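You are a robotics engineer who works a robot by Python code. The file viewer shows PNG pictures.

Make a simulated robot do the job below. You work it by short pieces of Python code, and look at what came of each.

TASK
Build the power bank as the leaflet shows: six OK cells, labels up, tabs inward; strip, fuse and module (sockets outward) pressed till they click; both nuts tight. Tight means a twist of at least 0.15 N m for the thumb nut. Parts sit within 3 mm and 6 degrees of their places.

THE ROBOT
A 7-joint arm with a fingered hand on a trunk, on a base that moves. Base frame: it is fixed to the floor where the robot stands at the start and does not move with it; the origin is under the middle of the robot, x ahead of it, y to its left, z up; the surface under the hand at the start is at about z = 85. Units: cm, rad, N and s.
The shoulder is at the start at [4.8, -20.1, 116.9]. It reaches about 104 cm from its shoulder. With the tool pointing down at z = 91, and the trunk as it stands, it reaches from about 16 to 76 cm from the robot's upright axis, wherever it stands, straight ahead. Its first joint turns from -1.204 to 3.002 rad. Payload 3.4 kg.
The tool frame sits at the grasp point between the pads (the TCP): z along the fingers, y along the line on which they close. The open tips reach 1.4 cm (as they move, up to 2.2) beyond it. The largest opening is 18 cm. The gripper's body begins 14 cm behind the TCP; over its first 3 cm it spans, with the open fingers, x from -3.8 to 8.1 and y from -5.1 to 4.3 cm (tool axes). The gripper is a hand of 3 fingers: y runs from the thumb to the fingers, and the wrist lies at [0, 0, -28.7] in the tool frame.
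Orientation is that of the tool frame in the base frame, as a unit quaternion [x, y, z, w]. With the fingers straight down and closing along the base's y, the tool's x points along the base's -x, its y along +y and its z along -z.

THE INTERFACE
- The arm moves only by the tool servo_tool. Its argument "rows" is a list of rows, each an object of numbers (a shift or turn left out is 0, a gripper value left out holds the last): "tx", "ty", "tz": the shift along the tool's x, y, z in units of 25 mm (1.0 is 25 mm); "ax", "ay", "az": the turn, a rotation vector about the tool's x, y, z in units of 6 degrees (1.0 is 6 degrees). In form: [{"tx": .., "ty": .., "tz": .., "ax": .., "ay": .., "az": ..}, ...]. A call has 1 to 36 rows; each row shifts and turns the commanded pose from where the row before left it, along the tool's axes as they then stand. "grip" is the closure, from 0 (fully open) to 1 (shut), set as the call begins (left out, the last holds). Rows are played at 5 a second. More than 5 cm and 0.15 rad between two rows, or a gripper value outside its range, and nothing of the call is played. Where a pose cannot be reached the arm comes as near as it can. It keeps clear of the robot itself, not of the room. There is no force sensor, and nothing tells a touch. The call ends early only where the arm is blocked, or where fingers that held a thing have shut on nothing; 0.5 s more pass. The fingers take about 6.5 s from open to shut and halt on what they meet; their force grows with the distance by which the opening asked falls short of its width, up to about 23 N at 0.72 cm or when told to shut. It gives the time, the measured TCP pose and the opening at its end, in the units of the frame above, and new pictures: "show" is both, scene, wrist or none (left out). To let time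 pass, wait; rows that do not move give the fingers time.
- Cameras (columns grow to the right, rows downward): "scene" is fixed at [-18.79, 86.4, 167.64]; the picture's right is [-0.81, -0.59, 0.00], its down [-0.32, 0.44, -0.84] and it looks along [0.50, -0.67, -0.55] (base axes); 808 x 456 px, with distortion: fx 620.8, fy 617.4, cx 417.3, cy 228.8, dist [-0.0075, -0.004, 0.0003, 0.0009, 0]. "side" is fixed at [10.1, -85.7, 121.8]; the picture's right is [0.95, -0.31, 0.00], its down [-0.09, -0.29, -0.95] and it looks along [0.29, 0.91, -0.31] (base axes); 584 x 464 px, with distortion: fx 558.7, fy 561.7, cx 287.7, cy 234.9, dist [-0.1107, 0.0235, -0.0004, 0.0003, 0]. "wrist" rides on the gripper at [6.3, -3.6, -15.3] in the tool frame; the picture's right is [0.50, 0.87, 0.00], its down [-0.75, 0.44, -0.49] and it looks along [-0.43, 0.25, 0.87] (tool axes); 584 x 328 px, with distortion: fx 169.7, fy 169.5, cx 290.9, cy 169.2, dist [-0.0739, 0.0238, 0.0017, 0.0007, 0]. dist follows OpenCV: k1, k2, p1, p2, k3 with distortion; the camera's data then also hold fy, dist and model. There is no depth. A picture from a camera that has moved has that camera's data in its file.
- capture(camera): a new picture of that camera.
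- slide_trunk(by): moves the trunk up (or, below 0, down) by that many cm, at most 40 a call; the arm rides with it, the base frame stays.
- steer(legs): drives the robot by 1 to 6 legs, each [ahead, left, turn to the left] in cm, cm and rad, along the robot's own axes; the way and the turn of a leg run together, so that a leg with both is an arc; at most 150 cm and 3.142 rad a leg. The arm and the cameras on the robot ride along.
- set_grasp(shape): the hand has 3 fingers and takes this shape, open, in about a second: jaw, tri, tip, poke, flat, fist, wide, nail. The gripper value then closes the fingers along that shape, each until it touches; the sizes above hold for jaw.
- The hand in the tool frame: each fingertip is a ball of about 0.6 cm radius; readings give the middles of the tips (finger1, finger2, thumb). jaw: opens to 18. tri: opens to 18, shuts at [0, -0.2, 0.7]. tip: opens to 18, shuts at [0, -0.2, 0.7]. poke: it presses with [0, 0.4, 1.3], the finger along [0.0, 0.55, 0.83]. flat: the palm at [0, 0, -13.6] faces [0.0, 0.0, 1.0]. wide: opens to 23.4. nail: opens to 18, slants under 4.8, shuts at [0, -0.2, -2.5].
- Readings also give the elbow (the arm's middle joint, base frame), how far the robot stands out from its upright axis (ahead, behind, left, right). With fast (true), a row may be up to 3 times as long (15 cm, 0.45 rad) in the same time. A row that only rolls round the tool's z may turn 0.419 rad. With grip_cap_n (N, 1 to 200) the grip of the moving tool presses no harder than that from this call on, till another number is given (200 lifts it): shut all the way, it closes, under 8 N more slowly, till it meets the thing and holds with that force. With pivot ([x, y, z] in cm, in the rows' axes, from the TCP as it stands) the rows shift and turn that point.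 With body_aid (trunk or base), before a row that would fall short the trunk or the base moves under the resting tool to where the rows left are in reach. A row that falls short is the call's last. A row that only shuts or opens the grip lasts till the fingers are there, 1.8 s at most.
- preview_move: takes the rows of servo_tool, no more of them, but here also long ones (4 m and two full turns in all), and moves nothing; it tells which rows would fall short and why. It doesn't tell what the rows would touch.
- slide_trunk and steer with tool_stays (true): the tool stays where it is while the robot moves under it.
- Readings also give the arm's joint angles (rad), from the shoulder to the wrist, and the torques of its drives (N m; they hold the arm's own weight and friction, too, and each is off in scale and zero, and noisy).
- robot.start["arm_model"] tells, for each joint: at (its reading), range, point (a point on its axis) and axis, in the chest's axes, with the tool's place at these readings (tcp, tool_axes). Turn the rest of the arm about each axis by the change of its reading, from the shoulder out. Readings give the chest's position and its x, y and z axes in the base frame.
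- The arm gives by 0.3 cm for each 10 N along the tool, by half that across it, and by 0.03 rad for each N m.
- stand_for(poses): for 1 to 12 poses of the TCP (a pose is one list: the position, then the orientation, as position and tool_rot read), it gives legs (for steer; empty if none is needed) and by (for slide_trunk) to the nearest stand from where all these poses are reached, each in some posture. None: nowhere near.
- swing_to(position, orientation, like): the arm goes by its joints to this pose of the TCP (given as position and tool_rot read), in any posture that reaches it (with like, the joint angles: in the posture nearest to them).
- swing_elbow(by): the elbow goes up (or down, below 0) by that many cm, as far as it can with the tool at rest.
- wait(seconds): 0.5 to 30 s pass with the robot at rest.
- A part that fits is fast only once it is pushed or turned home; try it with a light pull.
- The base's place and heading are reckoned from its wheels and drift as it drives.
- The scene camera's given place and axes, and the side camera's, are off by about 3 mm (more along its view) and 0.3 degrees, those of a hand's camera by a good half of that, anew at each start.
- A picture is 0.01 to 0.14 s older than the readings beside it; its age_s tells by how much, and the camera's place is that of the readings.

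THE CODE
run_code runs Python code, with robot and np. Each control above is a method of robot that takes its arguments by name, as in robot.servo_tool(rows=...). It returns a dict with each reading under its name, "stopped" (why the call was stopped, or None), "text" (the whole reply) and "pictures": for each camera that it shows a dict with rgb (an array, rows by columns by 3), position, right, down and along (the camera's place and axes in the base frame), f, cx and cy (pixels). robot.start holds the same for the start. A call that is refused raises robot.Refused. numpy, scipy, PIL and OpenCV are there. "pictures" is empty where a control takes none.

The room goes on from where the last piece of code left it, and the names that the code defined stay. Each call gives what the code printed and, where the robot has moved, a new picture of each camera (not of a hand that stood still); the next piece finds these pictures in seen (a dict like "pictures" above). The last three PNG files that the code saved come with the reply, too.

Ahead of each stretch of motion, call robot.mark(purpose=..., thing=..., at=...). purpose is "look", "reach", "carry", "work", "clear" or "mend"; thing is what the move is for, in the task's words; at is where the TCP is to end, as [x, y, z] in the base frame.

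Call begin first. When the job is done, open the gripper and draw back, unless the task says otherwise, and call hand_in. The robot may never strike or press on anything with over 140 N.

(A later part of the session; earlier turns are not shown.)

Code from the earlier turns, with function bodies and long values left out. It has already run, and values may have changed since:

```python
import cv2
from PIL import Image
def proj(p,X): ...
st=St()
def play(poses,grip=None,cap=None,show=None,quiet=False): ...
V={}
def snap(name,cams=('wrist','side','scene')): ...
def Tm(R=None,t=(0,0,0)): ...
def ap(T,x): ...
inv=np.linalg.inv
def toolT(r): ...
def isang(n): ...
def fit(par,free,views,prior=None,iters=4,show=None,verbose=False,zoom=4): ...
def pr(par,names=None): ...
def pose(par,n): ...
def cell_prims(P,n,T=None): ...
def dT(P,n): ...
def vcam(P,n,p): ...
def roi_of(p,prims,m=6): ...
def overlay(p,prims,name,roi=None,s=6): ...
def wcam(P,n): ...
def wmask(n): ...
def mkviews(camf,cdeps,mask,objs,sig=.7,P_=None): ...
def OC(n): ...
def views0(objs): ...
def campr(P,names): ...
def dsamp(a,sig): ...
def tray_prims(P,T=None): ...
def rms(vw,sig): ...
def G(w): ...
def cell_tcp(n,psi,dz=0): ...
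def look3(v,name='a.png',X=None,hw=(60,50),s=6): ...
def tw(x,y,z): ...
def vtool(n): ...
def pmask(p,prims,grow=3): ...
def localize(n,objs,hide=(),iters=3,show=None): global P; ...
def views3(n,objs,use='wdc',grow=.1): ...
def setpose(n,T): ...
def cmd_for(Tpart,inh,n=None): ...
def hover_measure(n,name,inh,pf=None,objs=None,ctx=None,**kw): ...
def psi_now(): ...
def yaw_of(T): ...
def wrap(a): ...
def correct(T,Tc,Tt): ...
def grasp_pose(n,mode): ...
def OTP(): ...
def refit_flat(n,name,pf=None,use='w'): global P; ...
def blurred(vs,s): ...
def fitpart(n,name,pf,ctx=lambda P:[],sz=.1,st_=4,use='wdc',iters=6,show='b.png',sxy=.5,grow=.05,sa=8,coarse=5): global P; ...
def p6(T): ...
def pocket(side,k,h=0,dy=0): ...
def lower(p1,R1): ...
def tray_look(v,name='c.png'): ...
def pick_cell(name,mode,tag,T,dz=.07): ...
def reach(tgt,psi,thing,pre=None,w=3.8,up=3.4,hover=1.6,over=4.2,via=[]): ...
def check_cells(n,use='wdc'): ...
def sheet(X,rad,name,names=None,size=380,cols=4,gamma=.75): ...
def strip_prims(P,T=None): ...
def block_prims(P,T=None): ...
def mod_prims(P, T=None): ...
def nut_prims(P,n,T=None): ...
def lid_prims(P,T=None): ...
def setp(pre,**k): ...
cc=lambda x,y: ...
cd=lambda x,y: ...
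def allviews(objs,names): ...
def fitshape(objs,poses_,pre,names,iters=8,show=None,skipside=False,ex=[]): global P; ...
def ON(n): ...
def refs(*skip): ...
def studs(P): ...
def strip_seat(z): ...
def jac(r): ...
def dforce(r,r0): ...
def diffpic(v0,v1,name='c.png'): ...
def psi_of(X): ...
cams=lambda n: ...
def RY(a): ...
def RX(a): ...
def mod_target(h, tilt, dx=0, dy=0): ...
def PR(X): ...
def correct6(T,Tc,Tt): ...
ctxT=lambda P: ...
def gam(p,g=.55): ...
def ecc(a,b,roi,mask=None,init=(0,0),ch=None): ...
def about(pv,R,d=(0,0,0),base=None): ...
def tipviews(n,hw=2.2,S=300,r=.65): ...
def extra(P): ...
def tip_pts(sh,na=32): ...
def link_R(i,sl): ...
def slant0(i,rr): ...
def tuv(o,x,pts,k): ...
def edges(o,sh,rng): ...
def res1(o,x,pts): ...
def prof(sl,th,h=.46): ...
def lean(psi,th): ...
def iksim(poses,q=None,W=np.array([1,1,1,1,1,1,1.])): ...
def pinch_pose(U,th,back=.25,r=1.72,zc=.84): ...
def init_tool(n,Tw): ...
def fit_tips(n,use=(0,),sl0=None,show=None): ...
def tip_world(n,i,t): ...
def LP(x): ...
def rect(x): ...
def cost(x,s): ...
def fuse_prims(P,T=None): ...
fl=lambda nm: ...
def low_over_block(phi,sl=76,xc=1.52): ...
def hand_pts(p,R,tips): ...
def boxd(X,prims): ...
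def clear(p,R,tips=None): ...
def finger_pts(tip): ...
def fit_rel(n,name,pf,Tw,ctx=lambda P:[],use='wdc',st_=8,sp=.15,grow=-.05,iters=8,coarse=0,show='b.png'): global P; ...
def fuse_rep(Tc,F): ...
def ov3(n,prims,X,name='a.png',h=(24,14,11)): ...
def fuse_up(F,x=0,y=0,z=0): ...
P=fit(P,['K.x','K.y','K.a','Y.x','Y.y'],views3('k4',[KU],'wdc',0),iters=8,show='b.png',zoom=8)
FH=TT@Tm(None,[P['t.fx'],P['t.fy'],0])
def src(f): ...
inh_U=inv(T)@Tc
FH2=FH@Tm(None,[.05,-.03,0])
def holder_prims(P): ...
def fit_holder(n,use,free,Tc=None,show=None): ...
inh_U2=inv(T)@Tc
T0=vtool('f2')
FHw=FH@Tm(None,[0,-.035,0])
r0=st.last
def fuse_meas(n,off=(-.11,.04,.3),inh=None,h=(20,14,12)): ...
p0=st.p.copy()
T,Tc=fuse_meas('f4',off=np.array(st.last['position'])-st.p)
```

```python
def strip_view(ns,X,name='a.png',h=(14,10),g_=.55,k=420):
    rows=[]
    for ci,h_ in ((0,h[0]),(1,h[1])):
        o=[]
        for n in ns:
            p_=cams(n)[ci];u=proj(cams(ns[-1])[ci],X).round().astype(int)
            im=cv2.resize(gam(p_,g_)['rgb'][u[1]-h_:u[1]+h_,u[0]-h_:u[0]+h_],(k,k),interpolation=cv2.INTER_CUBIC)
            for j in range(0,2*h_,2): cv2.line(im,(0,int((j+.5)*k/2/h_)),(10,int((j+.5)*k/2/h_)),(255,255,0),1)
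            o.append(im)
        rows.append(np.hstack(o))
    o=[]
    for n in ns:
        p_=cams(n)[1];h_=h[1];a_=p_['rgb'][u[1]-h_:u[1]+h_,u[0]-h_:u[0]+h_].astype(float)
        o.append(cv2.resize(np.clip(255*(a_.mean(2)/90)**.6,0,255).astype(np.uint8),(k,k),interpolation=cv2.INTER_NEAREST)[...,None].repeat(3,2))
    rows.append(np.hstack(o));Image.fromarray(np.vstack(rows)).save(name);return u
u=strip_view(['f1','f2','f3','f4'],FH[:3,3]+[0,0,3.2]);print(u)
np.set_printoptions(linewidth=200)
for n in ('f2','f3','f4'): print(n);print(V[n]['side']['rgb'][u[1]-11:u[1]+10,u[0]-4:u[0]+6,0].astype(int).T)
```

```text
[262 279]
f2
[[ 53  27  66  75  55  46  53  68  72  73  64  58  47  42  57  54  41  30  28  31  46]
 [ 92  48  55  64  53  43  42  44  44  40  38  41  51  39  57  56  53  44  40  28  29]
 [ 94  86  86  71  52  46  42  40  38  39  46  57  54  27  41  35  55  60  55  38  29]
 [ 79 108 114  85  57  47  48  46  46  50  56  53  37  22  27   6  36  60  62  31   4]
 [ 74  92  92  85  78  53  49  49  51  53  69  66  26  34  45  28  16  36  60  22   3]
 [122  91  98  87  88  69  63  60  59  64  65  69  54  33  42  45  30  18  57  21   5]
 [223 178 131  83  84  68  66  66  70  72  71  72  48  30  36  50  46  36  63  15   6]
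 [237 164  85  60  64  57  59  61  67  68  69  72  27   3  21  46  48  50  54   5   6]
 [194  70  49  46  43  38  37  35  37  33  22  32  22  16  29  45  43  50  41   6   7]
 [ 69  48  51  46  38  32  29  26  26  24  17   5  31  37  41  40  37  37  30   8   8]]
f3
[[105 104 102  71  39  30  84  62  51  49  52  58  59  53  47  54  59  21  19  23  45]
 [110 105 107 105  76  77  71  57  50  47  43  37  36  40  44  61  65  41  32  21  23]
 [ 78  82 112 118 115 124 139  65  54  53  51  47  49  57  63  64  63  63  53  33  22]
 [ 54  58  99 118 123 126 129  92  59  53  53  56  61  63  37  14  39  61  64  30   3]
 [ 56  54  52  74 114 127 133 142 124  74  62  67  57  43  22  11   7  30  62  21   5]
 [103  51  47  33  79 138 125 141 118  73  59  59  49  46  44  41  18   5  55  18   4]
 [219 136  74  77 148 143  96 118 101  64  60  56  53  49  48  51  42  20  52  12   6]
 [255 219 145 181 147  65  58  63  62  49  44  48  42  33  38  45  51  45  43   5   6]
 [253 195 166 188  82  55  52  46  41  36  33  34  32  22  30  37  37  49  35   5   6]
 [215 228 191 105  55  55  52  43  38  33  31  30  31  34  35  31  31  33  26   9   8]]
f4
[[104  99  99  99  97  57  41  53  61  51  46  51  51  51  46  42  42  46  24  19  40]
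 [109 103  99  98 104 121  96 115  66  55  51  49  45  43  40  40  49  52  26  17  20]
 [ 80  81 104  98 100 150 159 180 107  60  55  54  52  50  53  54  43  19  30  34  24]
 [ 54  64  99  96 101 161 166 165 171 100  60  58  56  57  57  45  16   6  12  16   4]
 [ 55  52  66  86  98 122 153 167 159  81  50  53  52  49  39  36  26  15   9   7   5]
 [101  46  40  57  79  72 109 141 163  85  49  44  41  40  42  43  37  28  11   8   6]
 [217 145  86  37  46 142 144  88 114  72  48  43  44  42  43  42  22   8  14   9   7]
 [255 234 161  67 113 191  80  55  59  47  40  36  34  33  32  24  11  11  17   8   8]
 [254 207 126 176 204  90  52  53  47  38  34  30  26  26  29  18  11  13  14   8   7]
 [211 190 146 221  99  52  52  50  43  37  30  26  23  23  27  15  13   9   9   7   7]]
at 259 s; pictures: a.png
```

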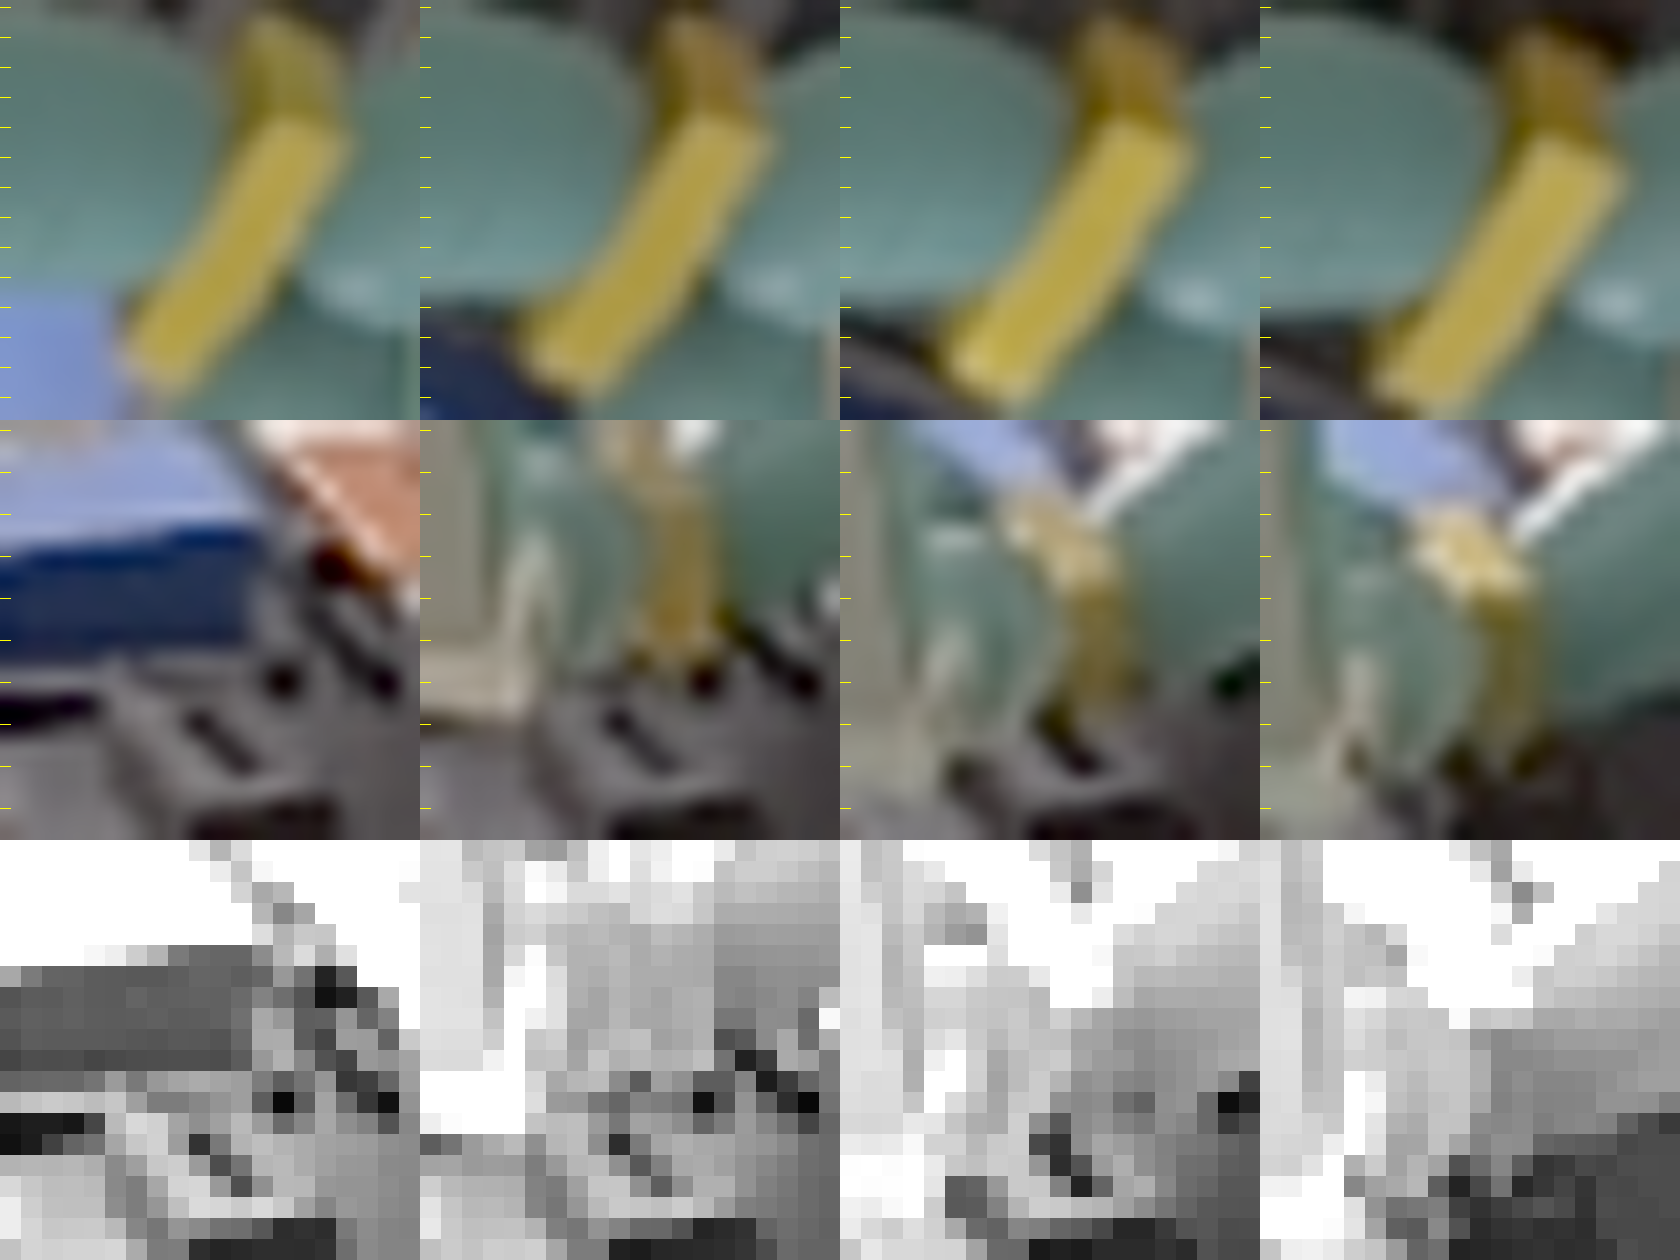

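```python
cs=cams('f4')[1]
for zt in (3.59,3.75,3.9,4.05,4.24,4.5):
    print(zt,[ (proj(cs,ap(FH2,np.array([0,y,zt])))-[u[0]-4,u[1]-11]).round(2) for y in(-.964,.964)],(proj(cs,ap(FH2,np.array([0,-.964,zt-1.21])))-[u[0]-4,u[1]-11]).round(2))
print('holder near edge',(proj(cs,ap(FH2,np.array([0,-1.19,2.38])))-[u[0]-4,u[1]-11]).round(2))
o=[]
for zt in (3.75,4.0,4.24):
    Tq=fuse_up(FHw,0,0,zt-1.21);col=[]
    for n in ('f3','f4'):
        p_=cams(n)[0];uu=proj(p_,Tq[:3,3]).round().astype(int);col.append(cv2.resize(overlay(gam(p_,.6),fuse_prims(P,Tq)[:1],None,(277,149,309,181),18),(560,560)))
    o.append(np.vstack(col))
Image.fromarray(np.hstack(o)).save('a.png')
```

```text
3.59 [array([ 5.61, 10.88]), array([2.09, 6.57])] [ 5.72 17.98]
3.75 [array([5.6 , 9.94]), array([2.08, 5.65])] [ 5.71 17.05]
3.9 [array([5.59, 9.05]), array([2.06, 4.78])] [ 5.69 16.17]
4.05 [array([5.57, 8.17]), array([2.05, 3.9 ])] [ 5.68 15.29]
4.24 [array([5.56, 7.04]), array([2.03, 2.8 ])] [ 5.66 14.18]
4.5 [array([5.53, 5.5 ]), array([2.  , 1.28])] [ 5.64 12.65]
holder near edge [ 6.14 18.51]
at 259 s; pictures: a.png
```

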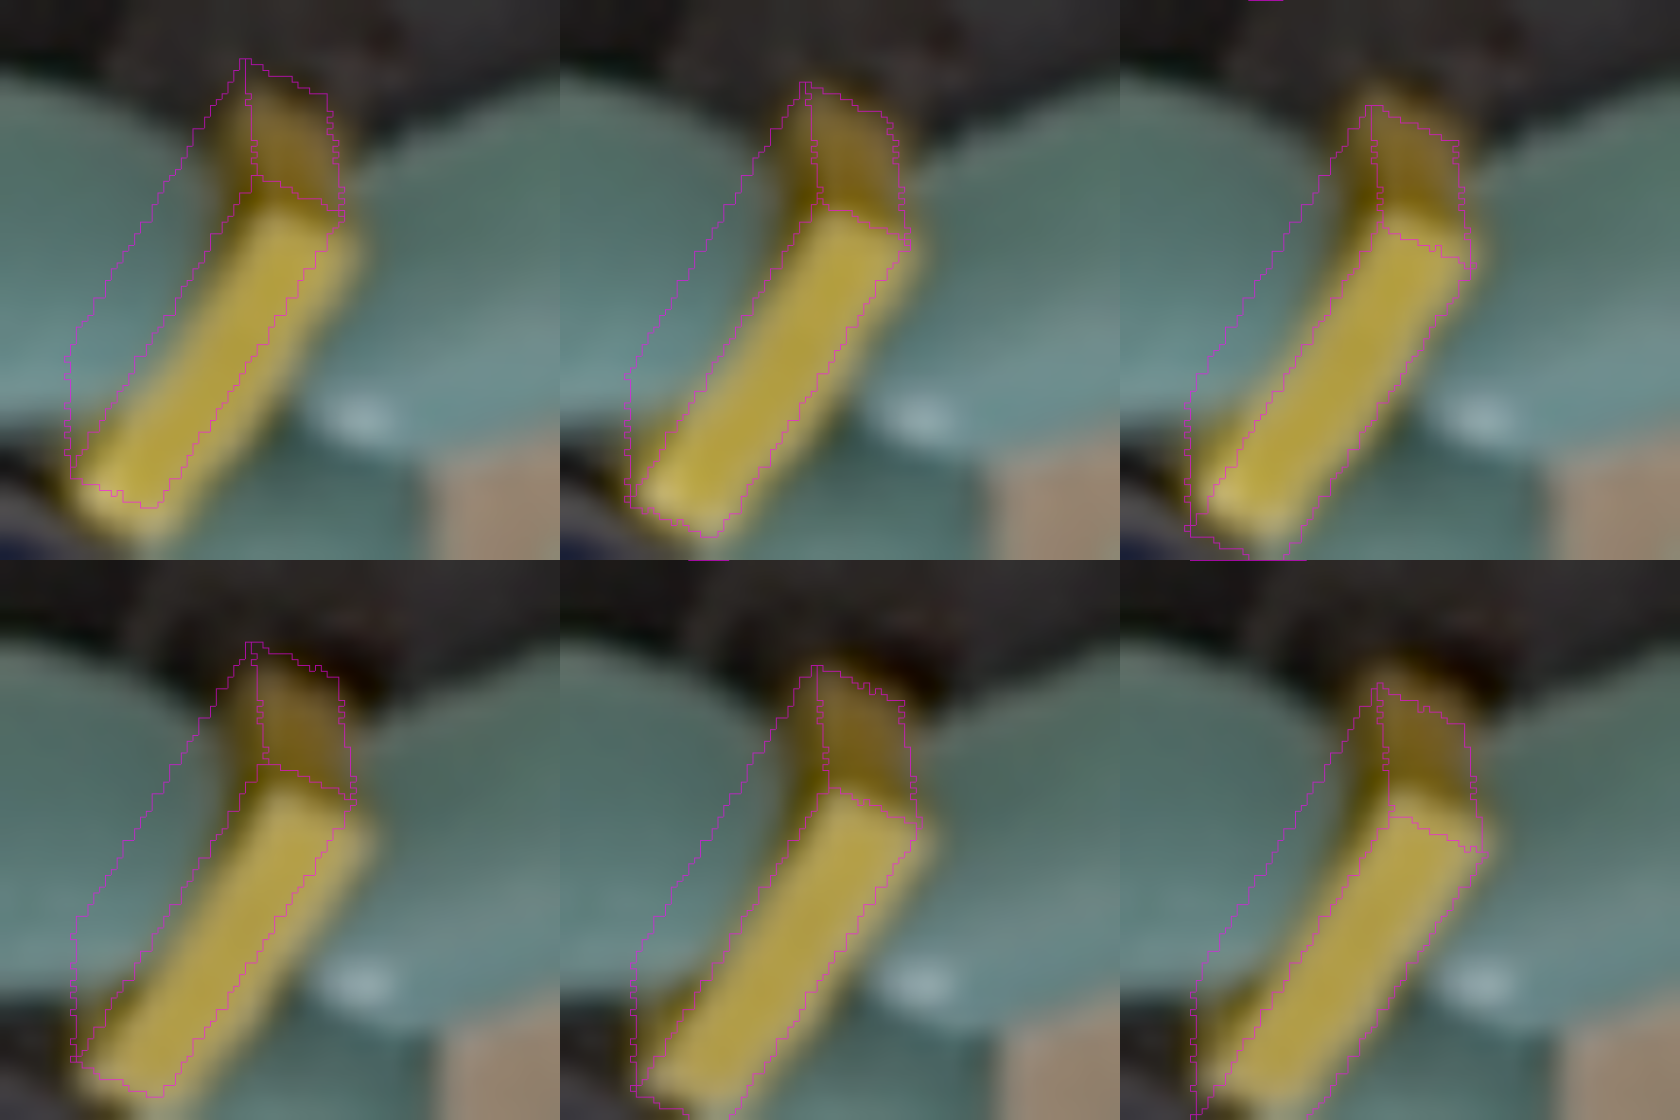

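```python
p0=st.p.copy()
play([(p0,st.R)]*2+[(p0+[.04*min(1,z/.2),-.04*min(1,z/.2),-z],st.R) for z in (.02,.1,.2,.3,.4)],grip=1,cap=25);snap('f5')
print('force',100*dforce(st.last,r0))
init_tool('f5',Tm(st.R,st.last['position']));T=localize('f5',refs(),fuse_prims(P,Tc),iters=4);fuse_rep(T@inh_U,FHw)
u=strip_view(['f2','f3','f4','f5'],FH[:3,3]+[0,0,3.2],h=(17,10));print(u)
for n in ('f5',): print(n);print(V[n]['side']['rgb'][u[1]-11:u[1]+10,u[0]-4:u[0]+6,0].astype(int).T)
```

```text
t 260.3 pos [31.42, -6.05, 85.34] err [-0.16   0.13   0.581] rot err [-0.204  0.112 -0.102] w 0.72 stop None
   tips [[0.35, 0.56, -2.71], [-0.48, 0.6, -2.78], [-0.01, -0.68, -2.87]] q [2.086, 0.564, -2.122, 2.25, -1.396, 1.1, 1.532] tau [15.07, -1.42, 5.25, -1.14, 0.11, -0.24, -0.02]
force [-0.105  0.056 -7.484]
f5.x=-0.117(0.002)  f5.y=0.079(0.003)  f5.z=-0.001(0.005)  f5.rx=0.336(0.031)  f5.ry=-0.062(0.043)  f5.rz=0.199(0.016)
tool [31.403 -6.074 85.322] minus cmd [-0.177  0.106  0.563]
centre [-0.025  0.045  2.558] tilt x -0.0 y 0.1 yaw 0.3 blade tips [[-0.02, -0.68, 1.3], [-0.03, 0.77, 1.3]]
[262 279]
f5
[[105 102  99  97  93  88  50  87  86  77  65  55  49  42  45  44  42  39  38  42  45]
 [111 106 101  98  93  91  47 141 145 140  76  51  47  45  42  39  34  38  46  45  18]
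 [ 80  82 105  99  93  96  42 158 159 156 119  56  48  45  45  47  51  59  50  31   9]
 [ 52  60  98  99  92  98  21 107 145 143 144 110  46  48  52  55  56  39   9   6   4]
 [ 55  52  64  89  99  78   4  71 144 141 156 106  35  35  42  42  35  35  18   8   6]
 [101  47  41  57  84  73  46 139 119  83 118  64  42  42  42  39  38  40  20   9   8]
 [218 142  84  43  46  83 144 123  56  50  53  43  39  39  38  37  39  33   8  10   8]
 [255 234 163  70  37 140 180  65  48  47  42  38  34  31  30  28  25  14   6   8   7]
 [255 210 138 149 143 189  87  48  49  46  39  34  30  26  26  27  19   6   6   8   7]
 [217 200 113 123 213  87  50  51  50  42  36  32  30  26  27  33  12   5  11  11   9]]
at 260 s; pictures: scene, wrist, side, a.png
```

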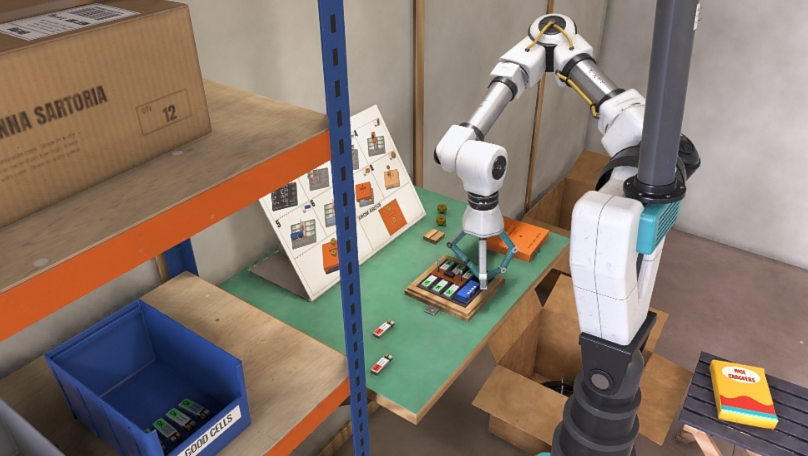

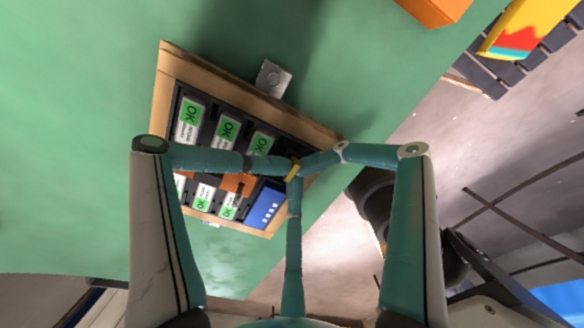

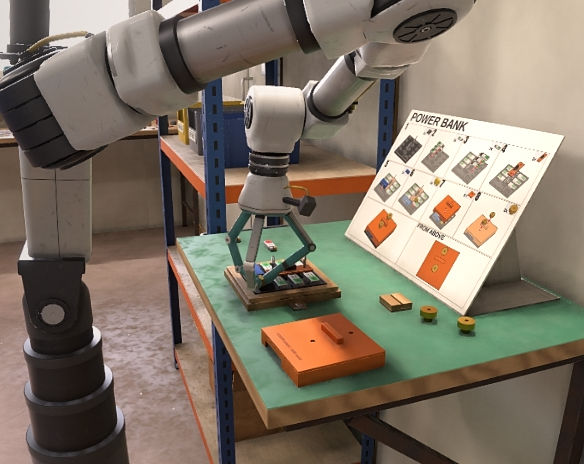

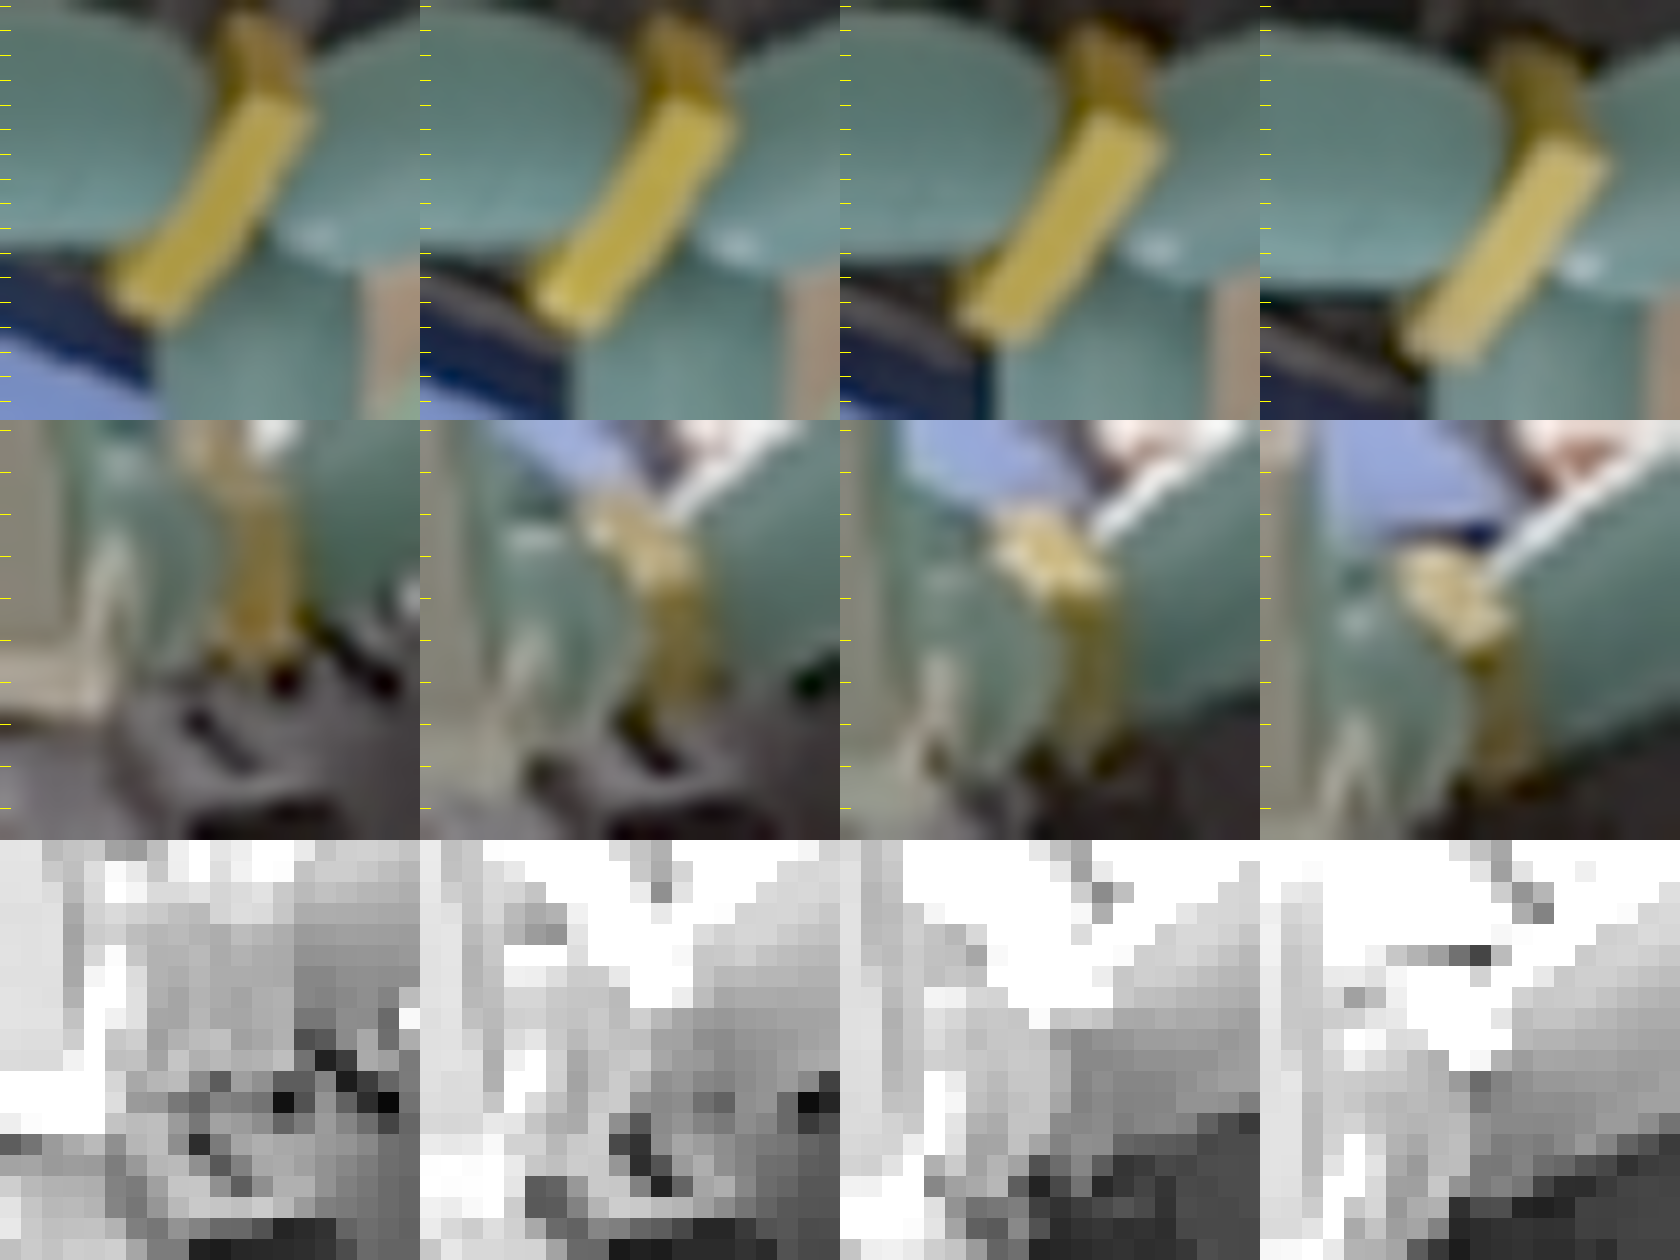

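```python
p0=st.p.copy()
play([(p0+[.08*min(1,z/.2),0,-z],st.R) for z in (.1,.22,.33,.4)]);snap('f6')
print('force',100*dforce(st.last,r0))
p1=st.p.copy()
play([(p1+[0,0,z],st.R) for z in (.2,.5,.75,.95,1.05)]);snap('f7')
print('force',100*dforce(st.last,r0))
u=strip_view(['f4','f5','f6','f7'],FH[:3,3]+[0,0,3.2],h=(17,10));print(u)
for n in ('f6','f7'): print(n);print(V[n]['side']['rgb'][u[1]-11:u[1]+10,u[0]-4:u[0]+6,0].astype(int).T)
diffpic(V['f6'],V['f7'])
```

```text
t 261.3 pos [31.54, -6.11, 85.17] err [-0.12   0.07   0.811] rot err [-0.204 -0.05  -0.104] w 0.78 stop None
   tips [[0.39, 0.63, -2.82], [-0.48, 0.6, -2.78], [-0.01, -0.62, -2.92]] q [2.082, 0.562, -2.124, 2.248, -1.4, 1.098, 1.532] tau [12.88, -1.76, 3.89, -1.61, -0.59, -0.39, -0.07]
force [  0.594   0.673 -14.792]
t 262.8 pos [31.55, -6.03, 85.67] err [-0.11   0.15   0.261] rot err [-0.366  0.112 -0.096] w 0.65 stop None
   tips [[0.47, 0.66, -2.64], [-0.55, 0.68, -2.78], [-0.06, -0.72, -2.9]] q [2.089, 0.567, -2.115, 2.25, -1.388, 1.108, 1.527] tau [18.97, 0.37, 7.88, -2.02, 0.55, 0.1, -0.14]
force [ 1.78  -1.401  4.796]
[262 279]
f6
[[106 101 101  98  93  94  38  41  83  54  66  57  50  47  48  45  42  40  38  37  45]
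 [111 105 102  98  95  96  34  83 135 126 119  62  49  47  44  42  39  37  40  48  40]
 [ 81  83 107 100  96 100  25 104 146 141 145 134  55  50  46  45  47  51  56  39  12]
 [ 52  62 100 100  94 100   6  49 131 139 136 142  32  51  53  52  52  55  30   5   1]
 [ 54  53  62  86  98  82   0  17  93 128 133 159  34  37  44  45  44  36  28   6   7]
 [101  48  42  51  76  73  11  93 151  93  97 110  36  38  40  39  40  40  29   9   7]
 [217 144  86  45  49  54  75 149  91  55  51  73  39  36  39  40  42  42  26   7   6]
 [255 234 165  75  38  68 171 106  50  47  43  39  33  30  28  31  30  20  12   7   5]
 [255 212 143 156  77 141 177  60  47  47  42  34  30  26  23  25  25   8   6   6   6]
 [218 204 123 129 184 190  69  46  47  43  38  32  27  24  24  24  21   6   6   5   4]]
f7
[[ 96  95  94  96  59  32  90  54  61  67  54  44  49  49  49  46  41  42  53  42  48]
 [ 97  94  93  98  51  62 158 133 105  65  53  46  43  41  40  40  40  48  43  20  34]
 [102  96  94 100  46 110 184 170 167 100  50  47  45  44  46  50  50  43  19  14  19]
 [ 87  99  94 102  19  77 174 170 165 180  72  49  49  48  51  50  22   7   2   4   4]
 [ 59  84 100 107  12  12  92 135 154 164  60  40  46  49  45  36  25   7   7   6   5]
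 [ 43  50  72  92  33  86 150  94 119 142  58  39  43  41  40  40  32  11   8   8   7]
 [ 60  45  37  56 131 205  90  58  65  87  54  46  43  41  40  40  31  10   8   7   8]
 [167 108  55 110 198 110  53  54  48  42  39  39  33  33  32  27  18   9   8   7   8]
 [203 145 145 195 122  54  52  52  47  40  34  31  29  28  28  18  13   8   9   7  10]
 [207 108 183 185  73  53  53  50  42  36  33  27  26  30  19   2  10   8   7   6   9]]
at 263 s; pictures: scene, wrist, side, a.png, c.png
```

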